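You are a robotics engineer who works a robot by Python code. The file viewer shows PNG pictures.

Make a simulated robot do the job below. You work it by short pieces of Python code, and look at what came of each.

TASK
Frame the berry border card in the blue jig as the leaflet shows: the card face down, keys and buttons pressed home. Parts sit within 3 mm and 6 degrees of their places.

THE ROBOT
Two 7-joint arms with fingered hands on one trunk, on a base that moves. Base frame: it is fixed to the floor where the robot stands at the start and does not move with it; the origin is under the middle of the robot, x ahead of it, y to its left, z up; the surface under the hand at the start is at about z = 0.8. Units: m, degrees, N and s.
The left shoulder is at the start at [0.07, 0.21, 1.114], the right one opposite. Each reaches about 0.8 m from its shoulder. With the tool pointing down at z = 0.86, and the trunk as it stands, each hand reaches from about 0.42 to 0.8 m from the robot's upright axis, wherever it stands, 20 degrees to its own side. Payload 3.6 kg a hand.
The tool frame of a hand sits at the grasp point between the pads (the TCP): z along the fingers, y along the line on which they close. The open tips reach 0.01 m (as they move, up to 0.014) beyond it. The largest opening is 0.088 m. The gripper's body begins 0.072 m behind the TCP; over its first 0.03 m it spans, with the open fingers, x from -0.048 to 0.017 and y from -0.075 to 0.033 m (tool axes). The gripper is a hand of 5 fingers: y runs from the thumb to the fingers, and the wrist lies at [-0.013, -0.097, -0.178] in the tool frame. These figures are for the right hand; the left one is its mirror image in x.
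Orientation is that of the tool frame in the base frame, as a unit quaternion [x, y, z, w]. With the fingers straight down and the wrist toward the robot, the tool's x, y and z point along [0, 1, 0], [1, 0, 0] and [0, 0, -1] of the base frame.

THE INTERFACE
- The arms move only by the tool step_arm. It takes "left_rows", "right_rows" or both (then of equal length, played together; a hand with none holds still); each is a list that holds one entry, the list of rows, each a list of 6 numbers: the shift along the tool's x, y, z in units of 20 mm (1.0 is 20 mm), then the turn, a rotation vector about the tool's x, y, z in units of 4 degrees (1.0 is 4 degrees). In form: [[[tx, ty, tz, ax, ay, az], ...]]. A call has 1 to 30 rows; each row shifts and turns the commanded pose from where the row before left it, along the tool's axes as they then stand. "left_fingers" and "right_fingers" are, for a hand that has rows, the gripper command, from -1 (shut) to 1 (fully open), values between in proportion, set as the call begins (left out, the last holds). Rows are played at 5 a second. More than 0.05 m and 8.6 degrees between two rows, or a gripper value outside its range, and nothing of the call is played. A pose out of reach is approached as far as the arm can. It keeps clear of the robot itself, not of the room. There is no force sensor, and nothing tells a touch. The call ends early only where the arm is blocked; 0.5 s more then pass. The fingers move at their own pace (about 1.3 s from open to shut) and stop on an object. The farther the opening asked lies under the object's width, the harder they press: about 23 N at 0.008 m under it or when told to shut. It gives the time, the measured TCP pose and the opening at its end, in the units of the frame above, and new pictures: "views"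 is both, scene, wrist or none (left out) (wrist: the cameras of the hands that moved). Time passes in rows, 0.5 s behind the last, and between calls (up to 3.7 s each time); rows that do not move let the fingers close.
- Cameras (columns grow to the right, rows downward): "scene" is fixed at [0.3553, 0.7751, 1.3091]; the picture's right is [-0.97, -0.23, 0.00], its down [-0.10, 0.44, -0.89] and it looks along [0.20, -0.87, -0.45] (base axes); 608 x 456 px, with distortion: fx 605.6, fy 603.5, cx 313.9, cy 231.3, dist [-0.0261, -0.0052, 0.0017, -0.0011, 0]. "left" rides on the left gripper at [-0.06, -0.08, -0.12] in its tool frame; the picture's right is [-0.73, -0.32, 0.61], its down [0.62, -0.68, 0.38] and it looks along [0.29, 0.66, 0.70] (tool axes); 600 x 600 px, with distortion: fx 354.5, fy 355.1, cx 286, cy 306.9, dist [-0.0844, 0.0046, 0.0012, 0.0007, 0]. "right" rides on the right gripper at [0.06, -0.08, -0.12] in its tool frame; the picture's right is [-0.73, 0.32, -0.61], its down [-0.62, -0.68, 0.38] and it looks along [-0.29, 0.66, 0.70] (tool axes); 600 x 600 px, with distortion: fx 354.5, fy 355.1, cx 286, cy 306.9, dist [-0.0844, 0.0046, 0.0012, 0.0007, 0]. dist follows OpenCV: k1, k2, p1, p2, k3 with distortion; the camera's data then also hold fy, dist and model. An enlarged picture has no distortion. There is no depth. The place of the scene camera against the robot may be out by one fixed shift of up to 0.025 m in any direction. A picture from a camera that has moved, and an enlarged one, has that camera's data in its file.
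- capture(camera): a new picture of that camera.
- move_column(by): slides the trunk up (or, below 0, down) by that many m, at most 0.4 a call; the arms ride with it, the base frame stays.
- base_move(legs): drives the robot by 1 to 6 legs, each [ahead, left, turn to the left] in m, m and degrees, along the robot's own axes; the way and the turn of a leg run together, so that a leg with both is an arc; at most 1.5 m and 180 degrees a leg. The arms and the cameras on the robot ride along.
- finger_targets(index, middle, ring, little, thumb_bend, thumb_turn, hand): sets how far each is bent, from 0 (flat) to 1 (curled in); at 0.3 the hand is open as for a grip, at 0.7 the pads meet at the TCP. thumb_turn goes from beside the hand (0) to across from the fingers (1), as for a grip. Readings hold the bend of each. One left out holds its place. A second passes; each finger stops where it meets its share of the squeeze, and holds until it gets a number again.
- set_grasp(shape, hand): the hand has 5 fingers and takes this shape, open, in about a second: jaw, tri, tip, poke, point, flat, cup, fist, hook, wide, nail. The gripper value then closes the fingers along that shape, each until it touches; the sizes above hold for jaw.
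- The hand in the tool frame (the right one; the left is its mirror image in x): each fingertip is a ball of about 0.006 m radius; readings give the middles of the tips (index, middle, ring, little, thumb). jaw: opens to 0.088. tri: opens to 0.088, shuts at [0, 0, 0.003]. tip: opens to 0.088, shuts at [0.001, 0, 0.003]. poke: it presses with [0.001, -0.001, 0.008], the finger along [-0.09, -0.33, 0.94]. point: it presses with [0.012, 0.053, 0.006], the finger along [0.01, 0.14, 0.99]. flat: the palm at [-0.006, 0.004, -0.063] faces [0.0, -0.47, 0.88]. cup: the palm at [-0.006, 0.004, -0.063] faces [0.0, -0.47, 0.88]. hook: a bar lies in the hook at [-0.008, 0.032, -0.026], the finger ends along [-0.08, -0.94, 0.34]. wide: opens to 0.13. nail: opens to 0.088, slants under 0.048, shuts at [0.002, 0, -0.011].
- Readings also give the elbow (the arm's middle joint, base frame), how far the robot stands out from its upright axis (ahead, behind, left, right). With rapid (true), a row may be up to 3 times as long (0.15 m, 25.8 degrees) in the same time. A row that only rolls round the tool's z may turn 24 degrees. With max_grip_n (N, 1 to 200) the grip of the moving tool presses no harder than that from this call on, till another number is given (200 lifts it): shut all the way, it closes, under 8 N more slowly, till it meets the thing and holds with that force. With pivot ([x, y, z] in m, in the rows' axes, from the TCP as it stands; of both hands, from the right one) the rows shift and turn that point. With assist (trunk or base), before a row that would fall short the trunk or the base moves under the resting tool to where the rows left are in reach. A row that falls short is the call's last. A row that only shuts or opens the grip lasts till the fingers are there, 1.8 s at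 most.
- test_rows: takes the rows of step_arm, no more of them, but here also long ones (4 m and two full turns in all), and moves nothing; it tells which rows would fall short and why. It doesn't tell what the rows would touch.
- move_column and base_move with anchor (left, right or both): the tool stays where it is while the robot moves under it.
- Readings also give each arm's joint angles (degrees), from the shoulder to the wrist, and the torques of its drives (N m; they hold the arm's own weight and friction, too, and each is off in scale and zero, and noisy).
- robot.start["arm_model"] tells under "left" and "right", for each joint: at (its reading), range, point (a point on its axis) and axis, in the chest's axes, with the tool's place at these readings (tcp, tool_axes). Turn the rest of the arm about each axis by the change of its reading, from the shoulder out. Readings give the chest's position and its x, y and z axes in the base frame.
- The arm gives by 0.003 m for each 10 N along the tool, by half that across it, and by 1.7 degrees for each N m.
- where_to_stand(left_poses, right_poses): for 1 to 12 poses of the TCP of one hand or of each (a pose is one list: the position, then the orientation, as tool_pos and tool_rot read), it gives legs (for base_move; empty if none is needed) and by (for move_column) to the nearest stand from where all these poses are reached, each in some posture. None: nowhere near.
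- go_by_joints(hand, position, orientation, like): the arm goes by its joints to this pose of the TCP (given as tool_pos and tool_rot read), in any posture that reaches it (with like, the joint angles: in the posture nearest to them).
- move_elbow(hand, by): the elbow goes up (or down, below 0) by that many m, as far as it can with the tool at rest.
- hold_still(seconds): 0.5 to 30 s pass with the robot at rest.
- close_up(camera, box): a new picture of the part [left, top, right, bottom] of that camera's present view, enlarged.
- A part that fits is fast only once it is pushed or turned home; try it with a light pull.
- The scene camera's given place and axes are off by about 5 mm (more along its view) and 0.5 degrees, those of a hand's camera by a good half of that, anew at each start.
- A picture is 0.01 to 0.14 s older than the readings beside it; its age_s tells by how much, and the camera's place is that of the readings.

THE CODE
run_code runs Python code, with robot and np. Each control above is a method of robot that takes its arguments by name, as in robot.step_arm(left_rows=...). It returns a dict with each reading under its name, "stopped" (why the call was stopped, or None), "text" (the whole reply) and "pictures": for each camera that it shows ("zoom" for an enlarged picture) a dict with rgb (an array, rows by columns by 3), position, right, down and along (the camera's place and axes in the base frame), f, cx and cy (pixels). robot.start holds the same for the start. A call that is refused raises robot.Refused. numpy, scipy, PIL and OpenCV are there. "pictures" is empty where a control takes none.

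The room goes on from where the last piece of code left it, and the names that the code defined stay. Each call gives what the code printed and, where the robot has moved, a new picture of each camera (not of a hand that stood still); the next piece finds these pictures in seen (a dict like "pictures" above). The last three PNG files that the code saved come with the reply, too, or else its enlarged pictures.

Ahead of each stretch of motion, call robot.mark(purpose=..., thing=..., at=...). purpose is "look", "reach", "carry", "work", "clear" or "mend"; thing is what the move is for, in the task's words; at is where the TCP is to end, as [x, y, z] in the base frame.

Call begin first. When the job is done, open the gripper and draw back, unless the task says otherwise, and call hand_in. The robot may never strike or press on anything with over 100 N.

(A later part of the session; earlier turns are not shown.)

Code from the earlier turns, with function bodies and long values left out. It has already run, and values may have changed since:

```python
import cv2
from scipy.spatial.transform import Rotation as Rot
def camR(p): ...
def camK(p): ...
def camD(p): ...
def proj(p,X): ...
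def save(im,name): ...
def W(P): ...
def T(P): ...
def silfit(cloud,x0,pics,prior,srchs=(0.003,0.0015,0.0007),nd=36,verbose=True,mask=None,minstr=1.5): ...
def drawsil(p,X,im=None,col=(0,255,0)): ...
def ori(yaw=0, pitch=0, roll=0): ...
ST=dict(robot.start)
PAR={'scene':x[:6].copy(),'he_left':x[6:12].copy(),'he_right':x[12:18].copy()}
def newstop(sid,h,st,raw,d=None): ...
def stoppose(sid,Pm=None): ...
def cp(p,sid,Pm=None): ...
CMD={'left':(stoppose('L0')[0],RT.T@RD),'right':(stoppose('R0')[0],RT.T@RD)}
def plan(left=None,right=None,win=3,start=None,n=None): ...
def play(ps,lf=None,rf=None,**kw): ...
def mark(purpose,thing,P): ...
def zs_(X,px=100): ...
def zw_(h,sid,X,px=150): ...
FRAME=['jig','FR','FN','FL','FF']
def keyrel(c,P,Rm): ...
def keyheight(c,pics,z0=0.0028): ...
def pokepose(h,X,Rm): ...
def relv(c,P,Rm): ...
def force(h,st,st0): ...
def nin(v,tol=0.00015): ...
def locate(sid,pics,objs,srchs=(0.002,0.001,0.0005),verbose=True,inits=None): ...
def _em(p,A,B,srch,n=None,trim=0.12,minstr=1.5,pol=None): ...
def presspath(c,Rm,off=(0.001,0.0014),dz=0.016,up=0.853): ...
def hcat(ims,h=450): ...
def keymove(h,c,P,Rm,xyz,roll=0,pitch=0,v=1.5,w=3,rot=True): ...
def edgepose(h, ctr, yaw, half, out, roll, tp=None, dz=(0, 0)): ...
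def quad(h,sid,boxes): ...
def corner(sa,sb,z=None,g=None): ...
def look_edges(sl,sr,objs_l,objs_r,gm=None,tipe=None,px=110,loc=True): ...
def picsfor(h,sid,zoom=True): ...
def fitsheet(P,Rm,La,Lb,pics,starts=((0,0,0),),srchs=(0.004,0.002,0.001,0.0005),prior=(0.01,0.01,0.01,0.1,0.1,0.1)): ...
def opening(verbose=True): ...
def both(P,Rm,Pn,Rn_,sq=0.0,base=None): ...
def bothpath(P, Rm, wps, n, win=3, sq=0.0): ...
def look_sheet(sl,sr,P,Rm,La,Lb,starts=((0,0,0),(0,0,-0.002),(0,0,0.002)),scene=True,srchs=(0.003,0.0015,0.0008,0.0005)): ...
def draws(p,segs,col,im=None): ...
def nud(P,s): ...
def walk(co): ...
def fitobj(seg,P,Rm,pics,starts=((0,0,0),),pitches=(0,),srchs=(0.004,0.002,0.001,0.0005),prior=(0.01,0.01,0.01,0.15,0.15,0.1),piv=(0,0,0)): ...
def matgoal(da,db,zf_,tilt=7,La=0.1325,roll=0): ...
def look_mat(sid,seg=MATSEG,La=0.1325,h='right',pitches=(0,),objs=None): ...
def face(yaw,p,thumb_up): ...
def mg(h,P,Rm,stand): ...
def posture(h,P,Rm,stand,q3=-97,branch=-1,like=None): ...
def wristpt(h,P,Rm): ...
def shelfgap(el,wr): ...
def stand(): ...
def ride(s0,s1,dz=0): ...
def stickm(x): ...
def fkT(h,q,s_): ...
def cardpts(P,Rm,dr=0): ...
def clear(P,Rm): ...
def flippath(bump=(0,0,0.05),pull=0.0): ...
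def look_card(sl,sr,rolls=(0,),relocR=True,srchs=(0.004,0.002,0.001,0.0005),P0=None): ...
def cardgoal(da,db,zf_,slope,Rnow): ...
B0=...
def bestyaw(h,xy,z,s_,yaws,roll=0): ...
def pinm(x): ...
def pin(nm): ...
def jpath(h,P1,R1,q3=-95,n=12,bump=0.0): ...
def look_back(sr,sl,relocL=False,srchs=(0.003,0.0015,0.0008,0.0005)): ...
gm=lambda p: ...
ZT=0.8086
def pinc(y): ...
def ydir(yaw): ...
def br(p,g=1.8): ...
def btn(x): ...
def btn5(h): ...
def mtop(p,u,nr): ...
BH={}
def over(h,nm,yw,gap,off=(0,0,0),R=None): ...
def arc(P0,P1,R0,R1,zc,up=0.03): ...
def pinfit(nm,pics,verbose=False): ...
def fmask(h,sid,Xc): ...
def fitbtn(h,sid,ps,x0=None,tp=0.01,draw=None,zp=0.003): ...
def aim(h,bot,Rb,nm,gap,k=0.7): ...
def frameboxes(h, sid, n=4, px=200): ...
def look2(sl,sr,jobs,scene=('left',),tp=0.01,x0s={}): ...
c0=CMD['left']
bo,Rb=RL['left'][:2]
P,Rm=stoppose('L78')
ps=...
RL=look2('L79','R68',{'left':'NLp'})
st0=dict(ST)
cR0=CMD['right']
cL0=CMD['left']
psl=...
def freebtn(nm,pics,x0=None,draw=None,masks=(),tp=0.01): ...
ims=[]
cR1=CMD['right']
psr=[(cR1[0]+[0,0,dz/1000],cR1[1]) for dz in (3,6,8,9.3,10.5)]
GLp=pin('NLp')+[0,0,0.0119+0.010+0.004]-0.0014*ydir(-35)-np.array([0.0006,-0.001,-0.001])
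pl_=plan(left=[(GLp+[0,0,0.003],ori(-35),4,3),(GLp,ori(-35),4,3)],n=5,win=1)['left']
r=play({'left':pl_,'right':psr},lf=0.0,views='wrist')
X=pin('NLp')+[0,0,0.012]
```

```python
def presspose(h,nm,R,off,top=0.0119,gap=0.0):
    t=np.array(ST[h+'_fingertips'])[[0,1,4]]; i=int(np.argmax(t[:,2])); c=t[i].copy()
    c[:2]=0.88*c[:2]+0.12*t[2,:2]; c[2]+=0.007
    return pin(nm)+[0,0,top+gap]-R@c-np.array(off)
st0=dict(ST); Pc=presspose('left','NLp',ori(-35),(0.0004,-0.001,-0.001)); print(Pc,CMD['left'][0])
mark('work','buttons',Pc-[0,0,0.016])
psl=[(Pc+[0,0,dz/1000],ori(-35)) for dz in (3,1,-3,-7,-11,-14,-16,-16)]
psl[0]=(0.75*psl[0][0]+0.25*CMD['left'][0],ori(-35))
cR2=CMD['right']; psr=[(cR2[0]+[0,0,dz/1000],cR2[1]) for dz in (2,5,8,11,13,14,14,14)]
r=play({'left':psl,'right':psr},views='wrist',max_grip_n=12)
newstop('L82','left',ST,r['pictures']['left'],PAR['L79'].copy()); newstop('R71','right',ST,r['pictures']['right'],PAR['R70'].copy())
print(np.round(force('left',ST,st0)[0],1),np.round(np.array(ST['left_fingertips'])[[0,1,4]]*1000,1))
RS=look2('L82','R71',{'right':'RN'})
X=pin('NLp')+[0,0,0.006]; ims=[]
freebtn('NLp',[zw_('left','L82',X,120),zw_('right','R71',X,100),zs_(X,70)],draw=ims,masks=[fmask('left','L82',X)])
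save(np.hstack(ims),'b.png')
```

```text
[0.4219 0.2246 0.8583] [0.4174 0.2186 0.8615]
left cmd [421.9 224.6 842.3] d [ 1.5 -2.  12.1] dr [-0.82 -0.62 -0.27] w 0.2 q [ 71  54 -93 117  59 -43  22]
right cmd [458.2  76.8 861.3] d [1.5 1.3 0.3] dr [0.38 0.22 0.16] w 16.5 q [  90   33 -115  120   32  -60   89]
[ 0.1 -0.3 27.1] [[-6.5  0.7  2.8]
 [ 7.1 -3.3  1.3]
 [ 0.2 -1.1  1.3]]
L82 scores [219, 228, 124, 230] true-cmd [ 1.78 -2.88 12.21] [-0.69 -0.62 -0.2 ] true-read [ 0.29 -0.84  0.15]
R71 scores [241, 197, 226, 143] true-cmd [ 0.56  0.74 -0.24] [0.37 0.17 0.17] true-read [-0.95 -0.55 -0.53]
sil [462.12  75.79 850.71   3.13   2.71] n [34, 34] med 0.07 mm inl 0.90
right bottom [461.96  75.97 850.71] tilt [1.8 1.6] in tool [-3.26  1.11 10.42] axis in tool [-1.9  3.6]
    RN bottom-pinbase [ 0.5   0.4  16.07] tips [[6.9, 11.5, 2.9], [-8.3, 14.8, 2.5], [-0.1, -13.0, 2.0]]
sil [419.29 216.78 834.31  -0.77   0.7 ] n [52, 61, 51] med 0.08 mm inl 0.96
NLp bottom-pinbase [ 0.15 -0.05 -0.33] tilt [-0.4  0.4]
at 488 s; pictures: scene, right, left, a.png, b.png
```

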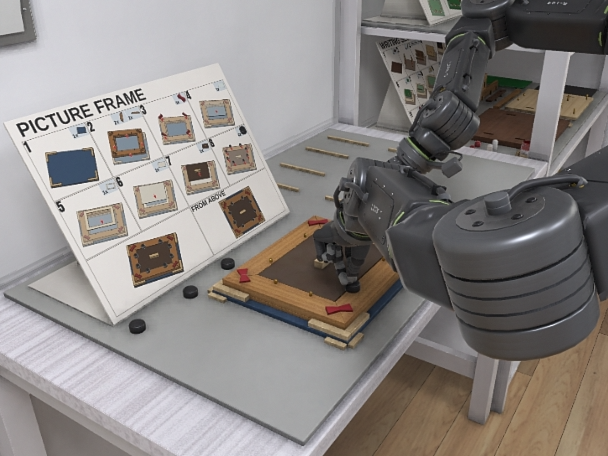

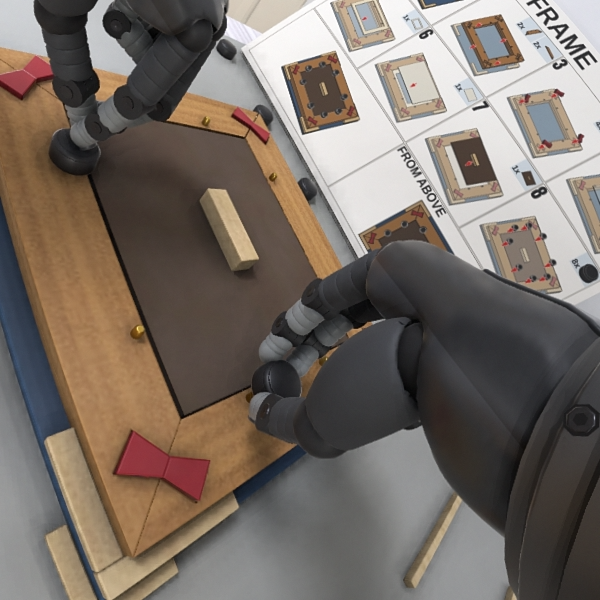

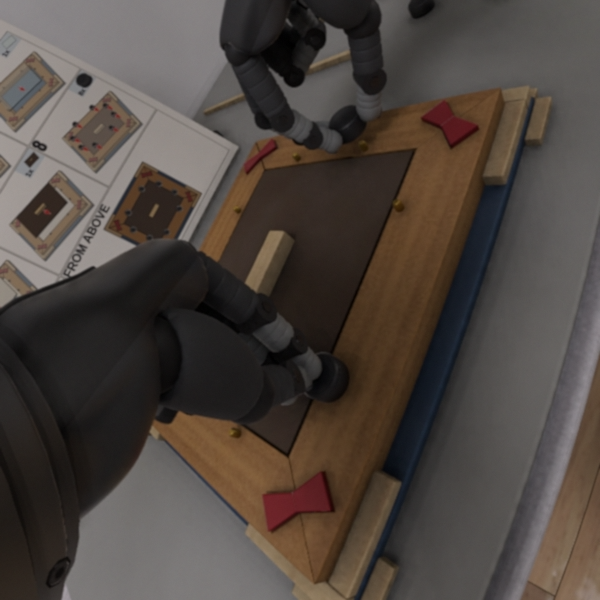

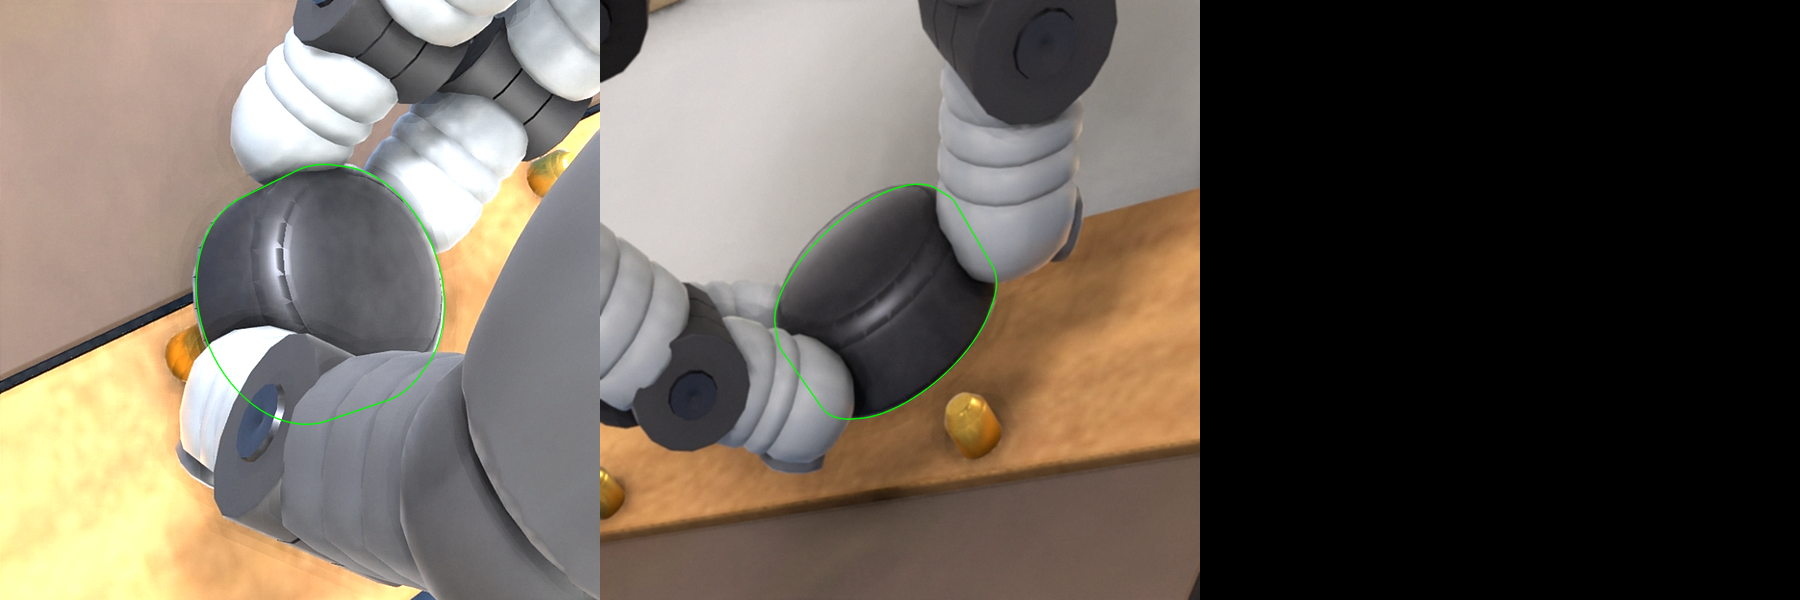

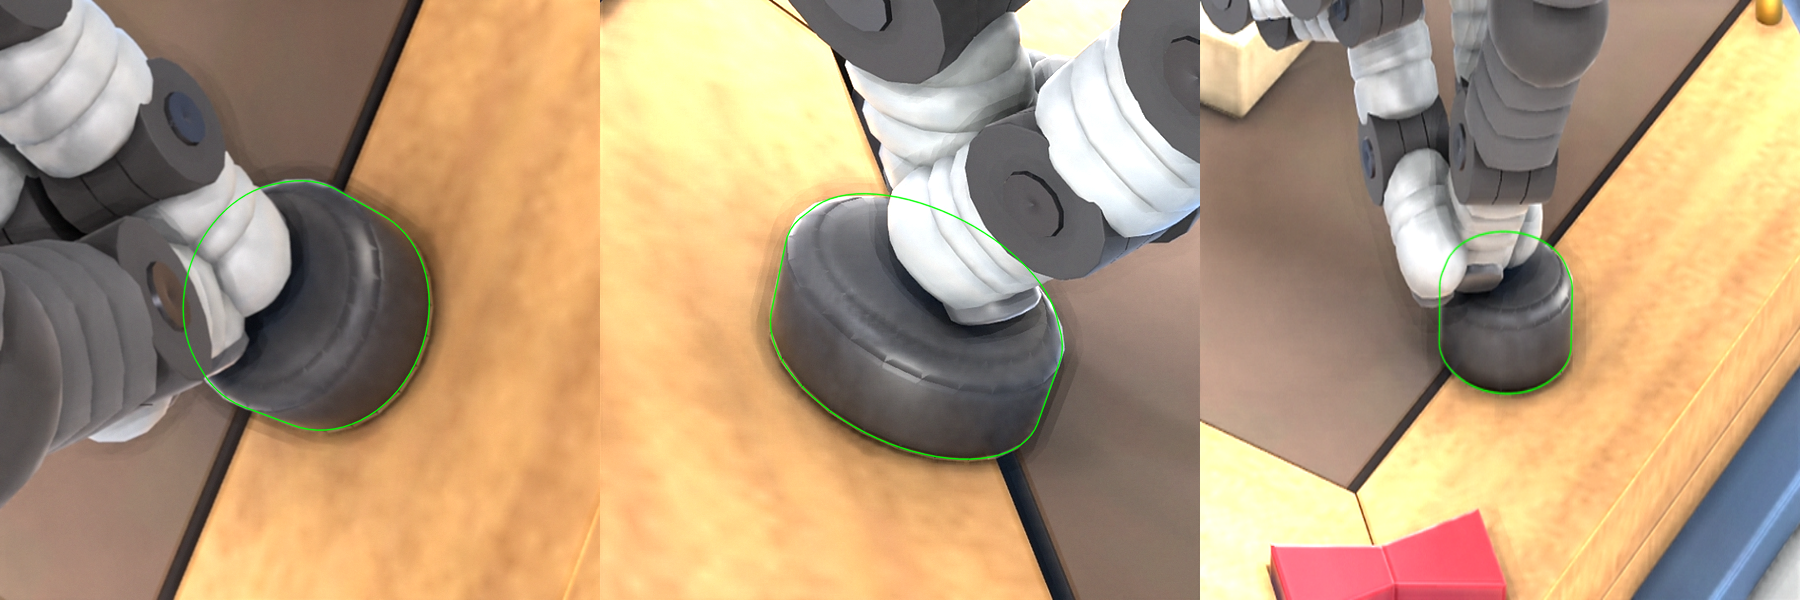

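```python
st0=dict(ST); cL3=CMD['left']; cR3=CMD['right']
bo,Rb=RS['right'][:2]; P,Rm=stoppose('R71'); BH['right']=Rm.T@(bo-P)
mark('carry','buttons',cR3[0]-[0,0,0.0145])
psl=[(cL3[0]+[0,0,dz/1000],ori(-35)) for dz in (4,9,14,17,19,19)]
psr=[(cR3[0]+[-0.0002,-0.0003,-dz/1000],cR3[1]) for dz in (3,6.5,9,11,13,14.5)]
r=play({'left':psl,'right':psr},views='wrist')
newstop('L83','left',ST,r['pictures']['left'],PAR['L81'].copy()); newstop('R72','right',ST,r['pictures']['right'],PAR['R70'].copy())
print(np.round(force('right',ST,st0)[0],1))
RS=look2('L83','R72',{'right':'RN'})
X=pin('NLp')+[0,0,0.006]; ims=[]
freebtn('NLp',[zw_('left','L83',X,120),zw_('right','R72',X,100),zs_(X,70)],draw=ims,masks=[fmask('left','L83',X)])
save(np.hstack(ims),'b.png')
```

```text
left cmd [421.9 224.6 861.3] d [ 0.  -0.5  0.1] dr [-0.16  0.02 -0.27] w 0.2 q [ 72  55 -92 118  60 -45  22]
right cmd [458.   76.5 846.8] d [ 0.2  3.2 -0. ] dr [0.38 0.22 0.16] w 16.1 q [  88   33 -116  120   29  -60   90]
[ 2.4  2.1 -1.9]
L83 scores [235, 221, 132, 214] true-cmd [ 0.3  -1.55 -0.17] [-0.32  0.01 -0.23] true-read [ 0.28 -1.   -0.22]
R72 scores [230, 126, 194, 166] true-cmd [ 0.92  1.52 -0.79] [0.34 0.22 0.18] true-read [ 0.72 -1.67 -0.78]
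sil [461.51  76.01 835.78   1.94  -2.54] n [35, 39] med 0.07 mm inl 0.88
right bottom [461.66  76.12 835.79] tilt [ 1.1 -1.5] in tool [-3.25  0.55 10.26] axis in tool [0.4 1.5]
    RN bottom-pinbase [0.19 0.55 1.14] tips [[6.9, 11.5, 2.9], [-8.3, 14.8, 2.5], [0.4, -13.9, 2.1]]
sil [419.24 216.72 834.34  -0.5    0.28] n [52, 66, 61] med 0.09 mm inl 0.93
NLp bottom-pinbase [ 0.12 -0.1  -0.31] tilt [-0.3  0.2]
at 491 s; pictures: scene, right, left, a.png, b.png
```

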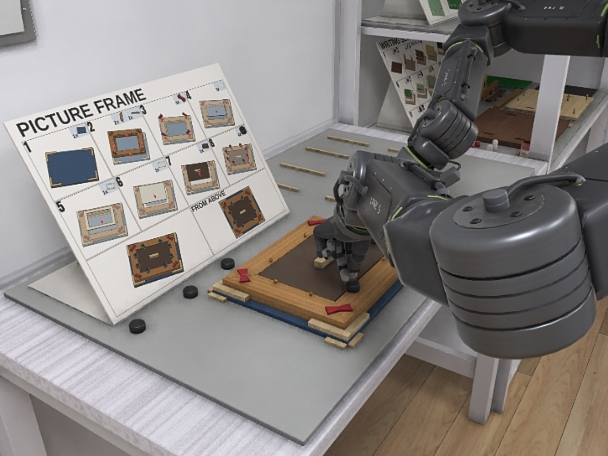

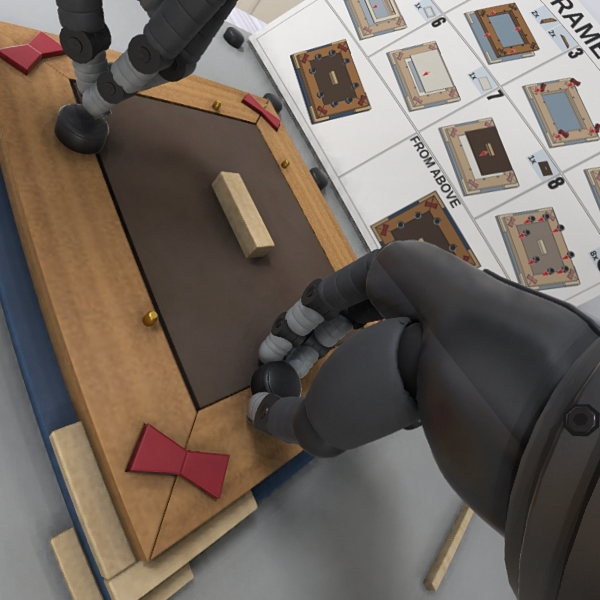

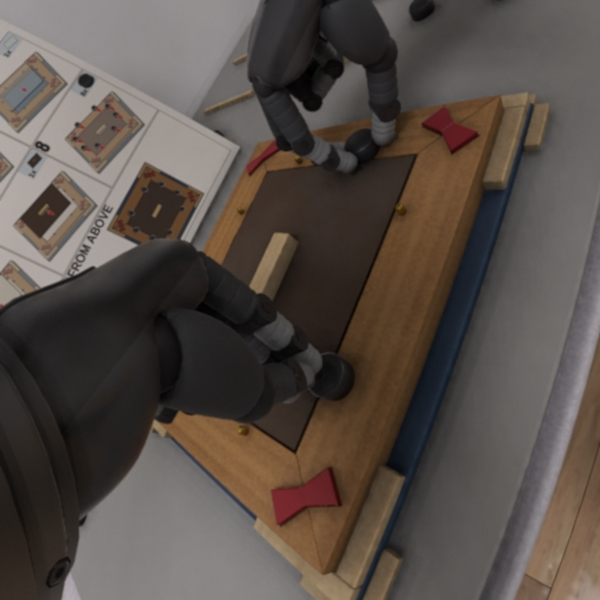

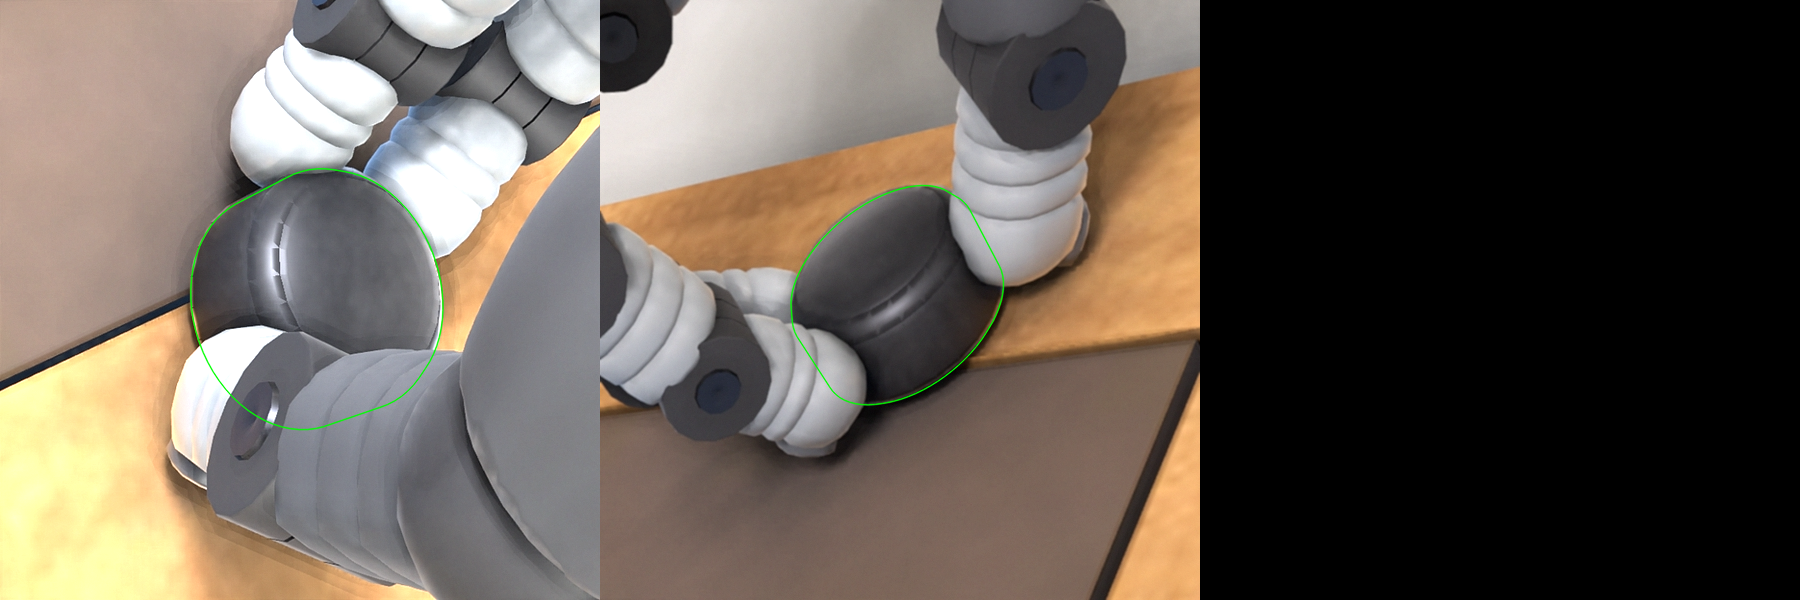

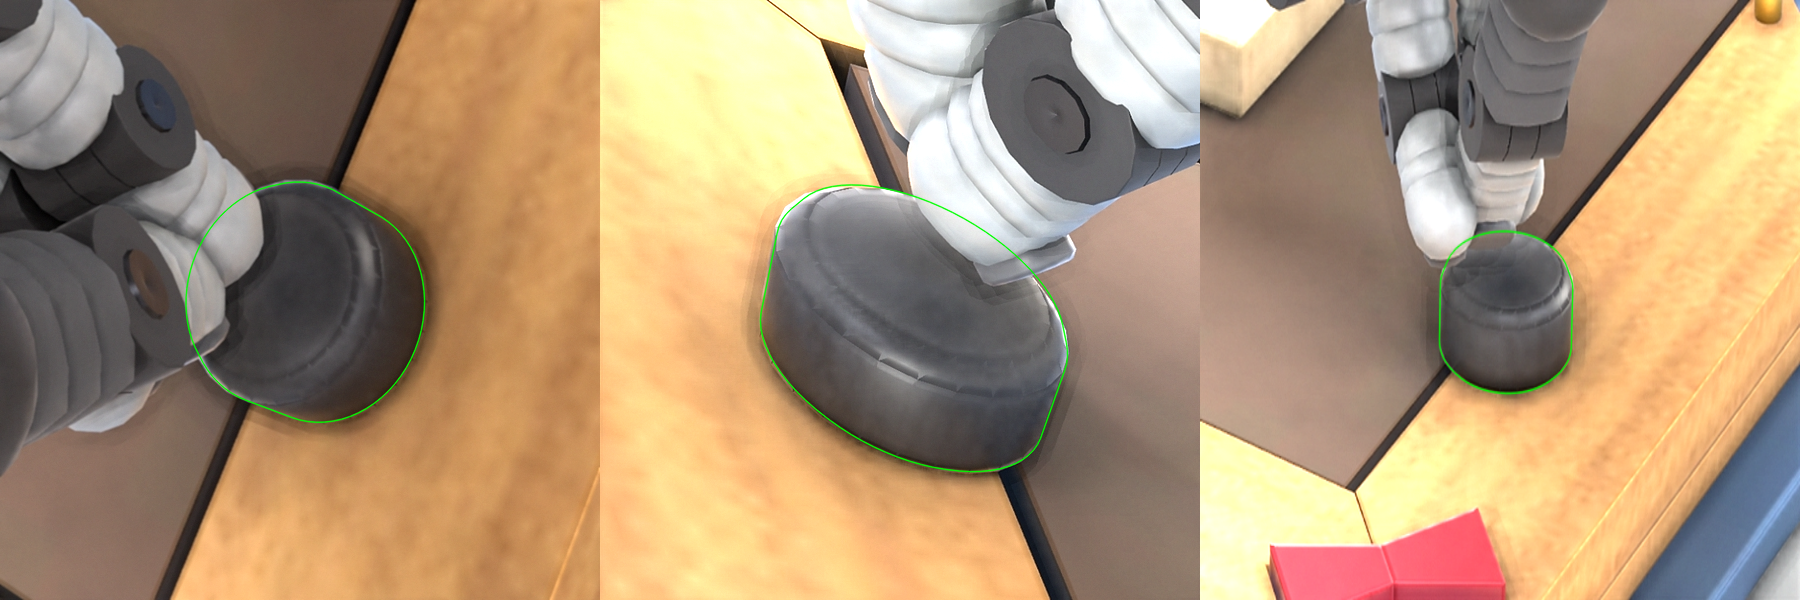

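```python
cL4=CMD['left']; cR4=CMD['right']
GLg=pin('NLp')+[0,0,0.0108]-0.0006*ydir(-35)-np.array([0.0004,-0.0013,-0.0008])
mark('reach','buttons',GLg)
psl=[(np.r_[cL4[0][:2]*(1-t)+GLg[:2]*t,z],ori(-35)) for t,z in ((0.4,cL4[0][2]),(0.8,cL4[0][2]),(1,0.858),(1,0.853),(1,0.8485),(1,GLg[2]))]
Rr=ori(35); up=np.r_[pin('RN')[:2]-(Rr@np.array([0.006,0.001,0]))[:2]-[0.0004,0.001],0.8625]
psr=[cR4,(cR4[0]+[0,0,0.001],cR4[1]),(cR4[0]+[0,0,0.005],cR4[1])]+[(np.r_[cR4[0][:2]*(1-t)+up[:2]*t,z],Rot.from_rotvec(Rot.from_matrix(Rr@cR4[1].T).as_rotvec()*t).as_matrix()@cR4[1]) for t,z in ((0.2,0.857),(0.6,0.861),(1,0.8625))]
r=play({'left':psl,'right':psr},lf=0.031,rf=0.028,views='wrist')
newstop('L84','left',ST,r['pictures']['left'],PAR['L83'].copy()); newstop('R73','right',ST,r['pictures']['right'],PAR['R71'].copy())
def checkfree(sl,sr,nms,scene=True,loc=True,name='a.png'):
    sid={'left':sl,'right':sr}; ims=[]; out={}
    if loc:
        for h in sid:
            if sid[h]: locate(sid[h],quad(h,sid[h],frameboxes(h,sid[h])),FRAME)
    for nm,views in nms.items():
        X=pin(nm)+[0,0,0.006]; ps=[zs_(X,70) if v=='scene' else zw_(v,sid[v],X,100) for v in views]
        out[nm]=freebtn(nm,ps,draw=ims,masks=[fmask(h,sid[h],X) for h in sid if sid[h]])
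    while len(ims)%3: ims.append(ims[0]*0)
    save(np.vstack([np.hstack(ims[i:i+3]) for i in range(0,len(ims),3)]),name); return out
o=checkfree('L84','R73',{'NLp':['left','right','scene'],'RN':['right','left']})
P,Rm=stoppose('L84'); print(np.round(Rm.T@(pin('NLp')-P)*1000,2))
```

```text
left cmd [418.2 218.4 846.2] d [ 0.8  0.2 -1.7] dr [-0.16  0.02 -0.27] w 28.4 q [ 70  54 -92 118  56 -44  24]
right cmd [463.7  69.1 862.5] d [1.6 0.3 0.3] dr [0.32 0.26 0.21] w 27.5 q [  91   34 -115  119   38  -58   85]
L84 scores [216, 216, 126, 191] true-cmd [ 0.67 -0.62 -1.12] [-0.4  -0.04 -0.34] true-read [-0.11 -0.84  0.63]
R73 scores [198, 134, 197, 157] true-cmd [1.5  0.09 0.08] [0.32 0.2  0.16] true-read [-0.08 -0.2  -0.22]
sil [419.23 216.58 834.42  -2.03   3.77] n [72, 72, 41] med 0.06 mm inl 0.98
NLp bottom-pinbase [-0.08 -0.32 -0.22] tilt [-1.2  2.2]
sil [461.58  75.67 835.38  -1.06  -0.31] n [72, 72] med 0.11 mm inl 0.94
RN bottom-pinbase [0.13 0.05 0.73] tilt [-0.6 -0.2]
[-0.65  0.72 10.49]
at 492 s; pictures: scene, right, left, a.png
```

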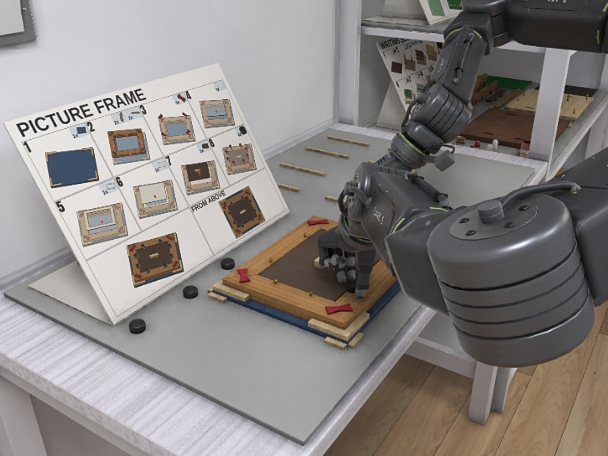

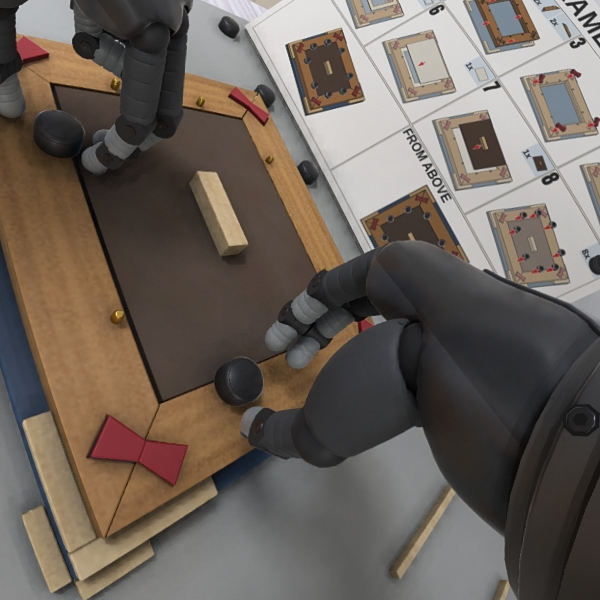

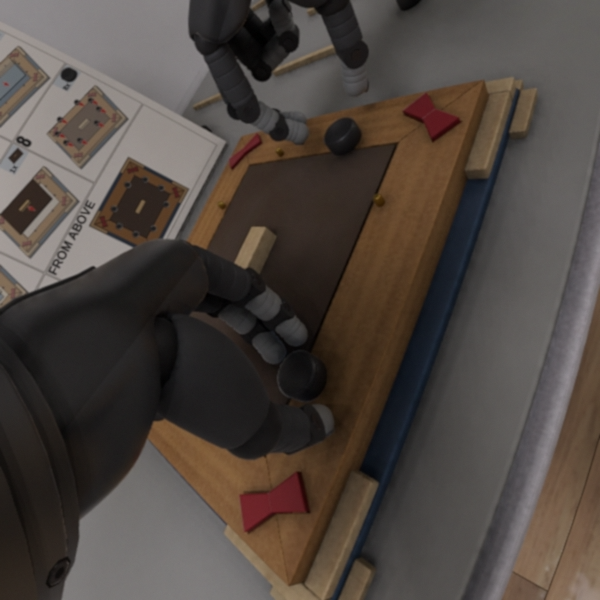

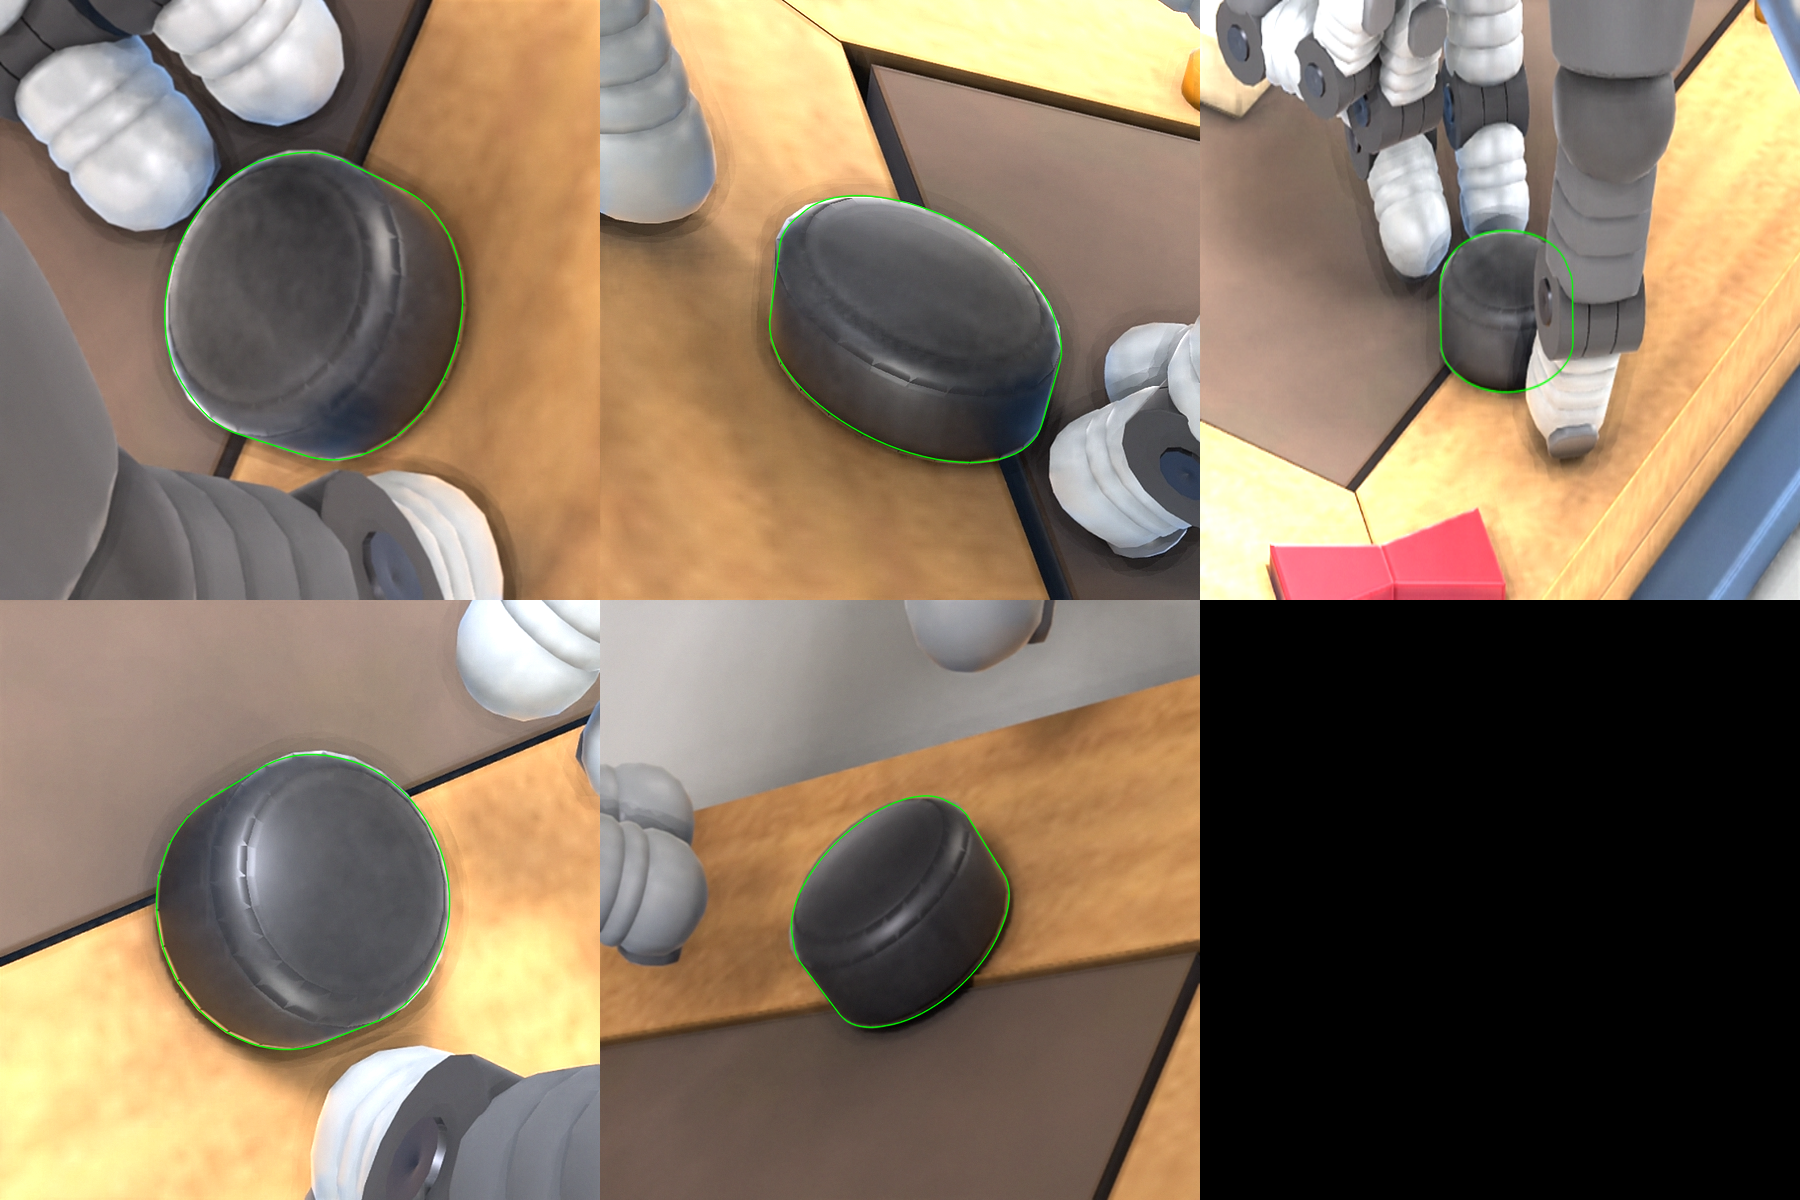

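```python
mark('work','buttons',CMD['left'][0]+[0,0,0.003])
r=play({'left':[CMD['left']]*3,'right':[CMD['right']]*3},lf=0.017,rf=0.0)
for h in ('left','right'): print(h,np.round(np.array(ST[h+'_fingertips'])[[0,1,4]]*1000,1).tolist())
st0=dict(ST); cL5=CMD['left']
Pc=presspose('right','RN',ori(35),(0.0012,0.0003,-0.0005)); print(Pc,CMD['right'][0])
psr=[(Pc+[0,0,dz/1000],ori(35)) for dz in (2.5,0,-4,-8,-12,-15,-16.5,-16.5)]
psl=[(cL5[0]+[0,0,dz/1000],cL5[1]) for dz in (0,0,0.5,1.2,2,2.6,3,3)]
r=play({'left':psl,'right':psr},views='wrist')
newstop('L85','left',ST,r['pictures']['left'],PAR['L84'].copy()); newstop('R74','right',ST,r['pictures']['right'],PAR['R73'].copy())
for h in ('left','right'): print(h,np.round(force(h,ST,st0)[0],1),np.round(np.array(ST[h+'_fingertips'])[[0,1,4]]*1000,1).tolist())
o=checkfree('L85','R74',{'NLp':['left','right','scene'],'RN':['right','left']})
```

```text
left cmd [418.2 218.4 846.2] d [ 0.9 -0.2 -1.9] dr [-0.25 -0.05 -0.27] w 17.3 q [ 70  54 -92 118  56 -44  24]
right cmd [463.7  69.1 862.5] d [ 1.4  0.3 -0.1] dr [0.32 0.26 0.21] w 0.0 q [  91   34 -115  119   38  -58   85]
left [[-8.1, 13.2, 2.9], [8.3, 14.2, 3.0], [-0.5, -14.2, 2.5]]
right [[8.1, 2.2, 2.1], [-9.8, -1.8, 1.1], [0.0, 1.3, 0.4]]
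[0.4626 0.0682 0.8561] [0.4637 0.0691 0.8625]
left cmd [418.2 218.4 849.2] d [ 0.7 -0.5  1.2] dr [-0.18 -0.14 -0.27] w 17.1 q [ 70  54 -92 117  57 -44  23]
right cmd [462.6  68.2 839.6] d [ 2.   2.5 16.1] dr [ 1.02 -0.57  0.3 ] w 0.0 q [  90   34 -116  118   35  -57   86]
left [ 0.1 -0.4 -0.4] [[-7.0, 13.9, 3.8], [6.7, 14.9, 2.7], [-0.5, -14.2, 2.5]]
right [ 2.1 -2.6 36.8] [[6.9, 1.0, 3.0], [-7.5, -2.8, 1.9], [0.3, -0.5, 1.6]]
L85 scores [190, 127, 165, 153] true-cmd [ 0.13 -0.7   0.62] [-0.34 -0.07 -0.35] true-read [-0.61 -0.17 -0.53]
R74 scores [218, 211, 220, 175] true-cmd [ 2.23  2.4  14.88] [ 1.07 -0.48  0.2 ] true-read [ 0.19 -0.12 -1.17]
sil [419.2  216.86 834.38  -2.15   3.68] n [32, 51, 37] med 0.10 mm inl 0.88
NLp bottom-pinbase [-0.11 -0.05 -0.27] tilt [-1.2  2.1]
sil [461.65  76.15 834.19  -2.11  -2.14] n [49, 62] med 0.10 mm inl 0.94
RN bottom-pinbase [ 0.3   0.46 -0.45] tilt [-1.2 -1.2]
at 498 s; pictures: scene, right, left, a.png
```

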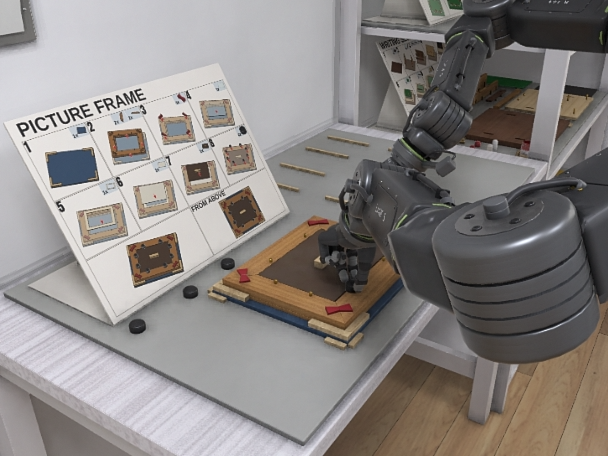

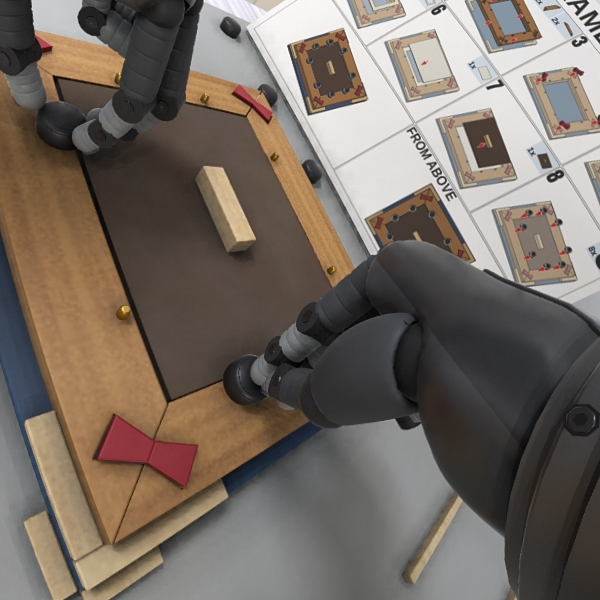

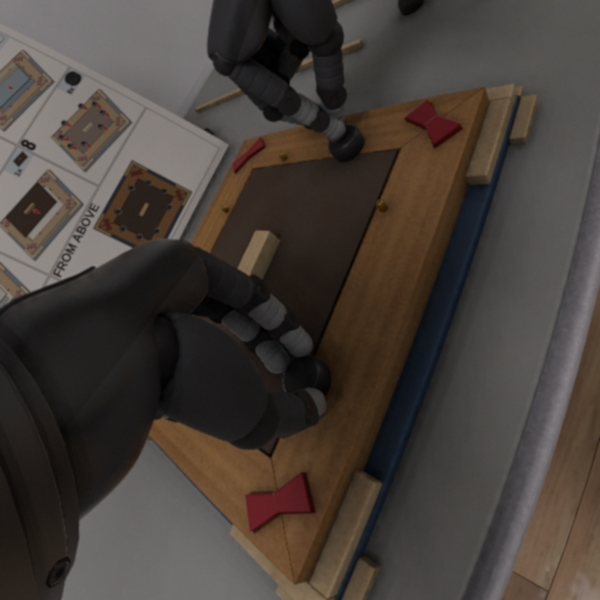

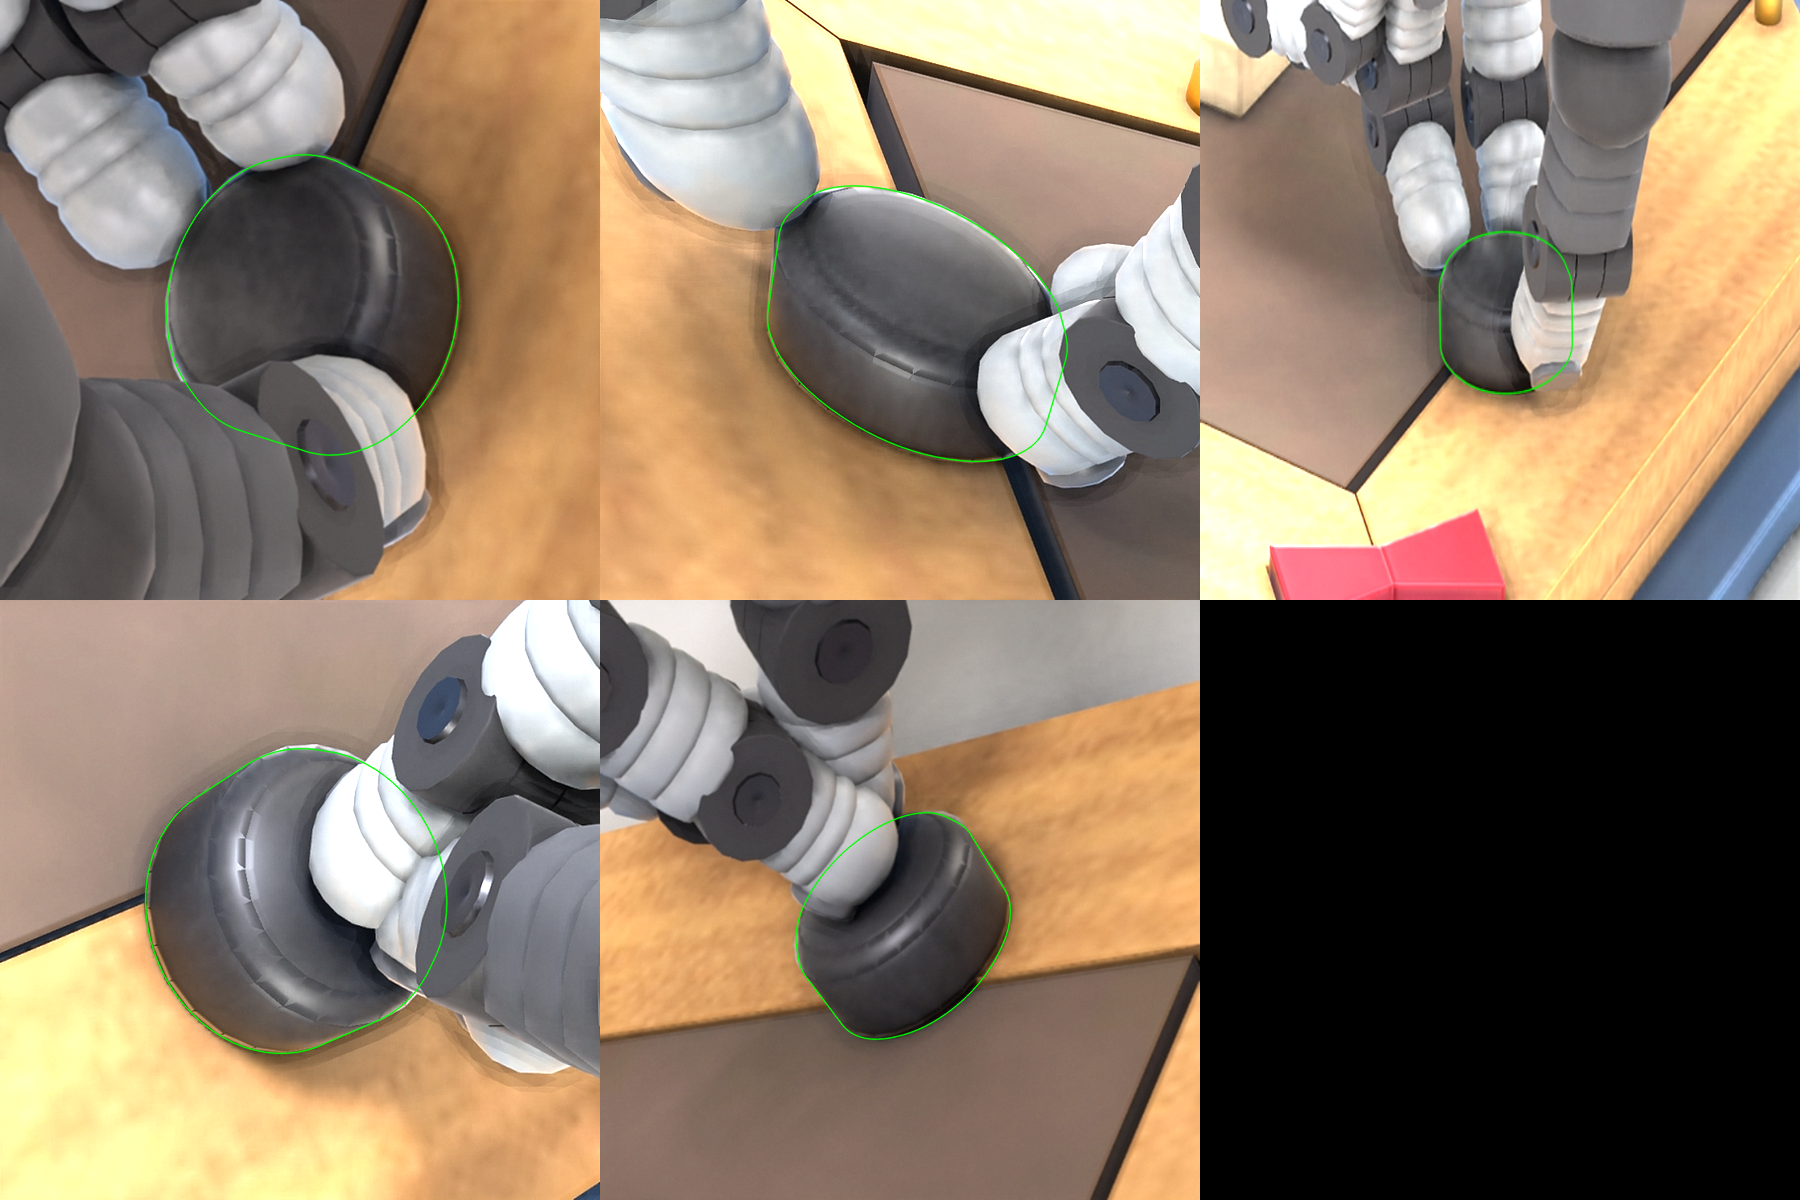

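```python
def fitfree(b,pics,draw=None,masks=()):
    m=(lambda p,u,nr: all(k(p,u,nr) for k in masks)) if masks else None
    x=silfit(btn,np.r_[B0[b],ZT],pics,[0.01,0.01,0.0003],srchs=(0.005,0.002,0.001,0.0005),mask=m,verbose=False); B0[b]=(x[0],x[1]); print(b,np.round(x*1000,2))
    if draw is not None:
        for p in pics: draw.append(cv2.resize(drawsil(p,btn(x),br(p,1.5)),(300,300)))
    return x
ims=[]
for b_ in ('b2','b3','b4'):
    X=np.r_[B0[b_],ZT+0.005]; fitfree(b_,[zs_(X,60)],ims); p=zw_('right','R74',X,60); ims.append(cv2.resize(drawsil(p,btn(np.r_[B0[b_],ZT]),br(p,1.5)),(300,300)))
sc_=cp(robot.capture(camera='scene')['pictures']['scene'],'scene')
def bpz(p,uv,z):
    K=camK(p); n=cv2.undistortPoints(np.array(uv,float).reshape(-1,1,2),K,np.array(camD(p),float)).reshape(-1,2)
    d=np.c_[n,np.ones(len(n))]@camR(p); o=np.array(p['position']); return np.array([T(o+di*(z-o[2])/di[2]) for di in d])
z1=cp(robot.close_up(camera='scene',box=[90,200,300,358])['pictures']['zoom'],'scene')
im=br(z1,1.1).copy()
for hh in (0,0.03):
    uv=proj(z1,W(np.array([[0.665+0.577*hh,0.44,ZT+hh],[0.665+0.577*hh,0.02,ZT+hh]]))); cv2.line(im,tuple(np.round(uv[0]).astype(int)),tuple(np.round(uv[1]).astype(int)),(0,255,0),1)
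save(np.vstack([np.hstack(ims),cv2.copyMakeBorder(cv2.resize(im,(1216,912)),0,0,0,1800-1216,0)]),'a.png'); print(T(sc_['position']))
```

```text
b2 [633.59 425.4  808.48]
b3 [631.42 324.1  808.52]
b4 [638.26 231.25 808.49]
[0.0727 0.8544 1.3037]
at 498 s; pictures: a.png
```

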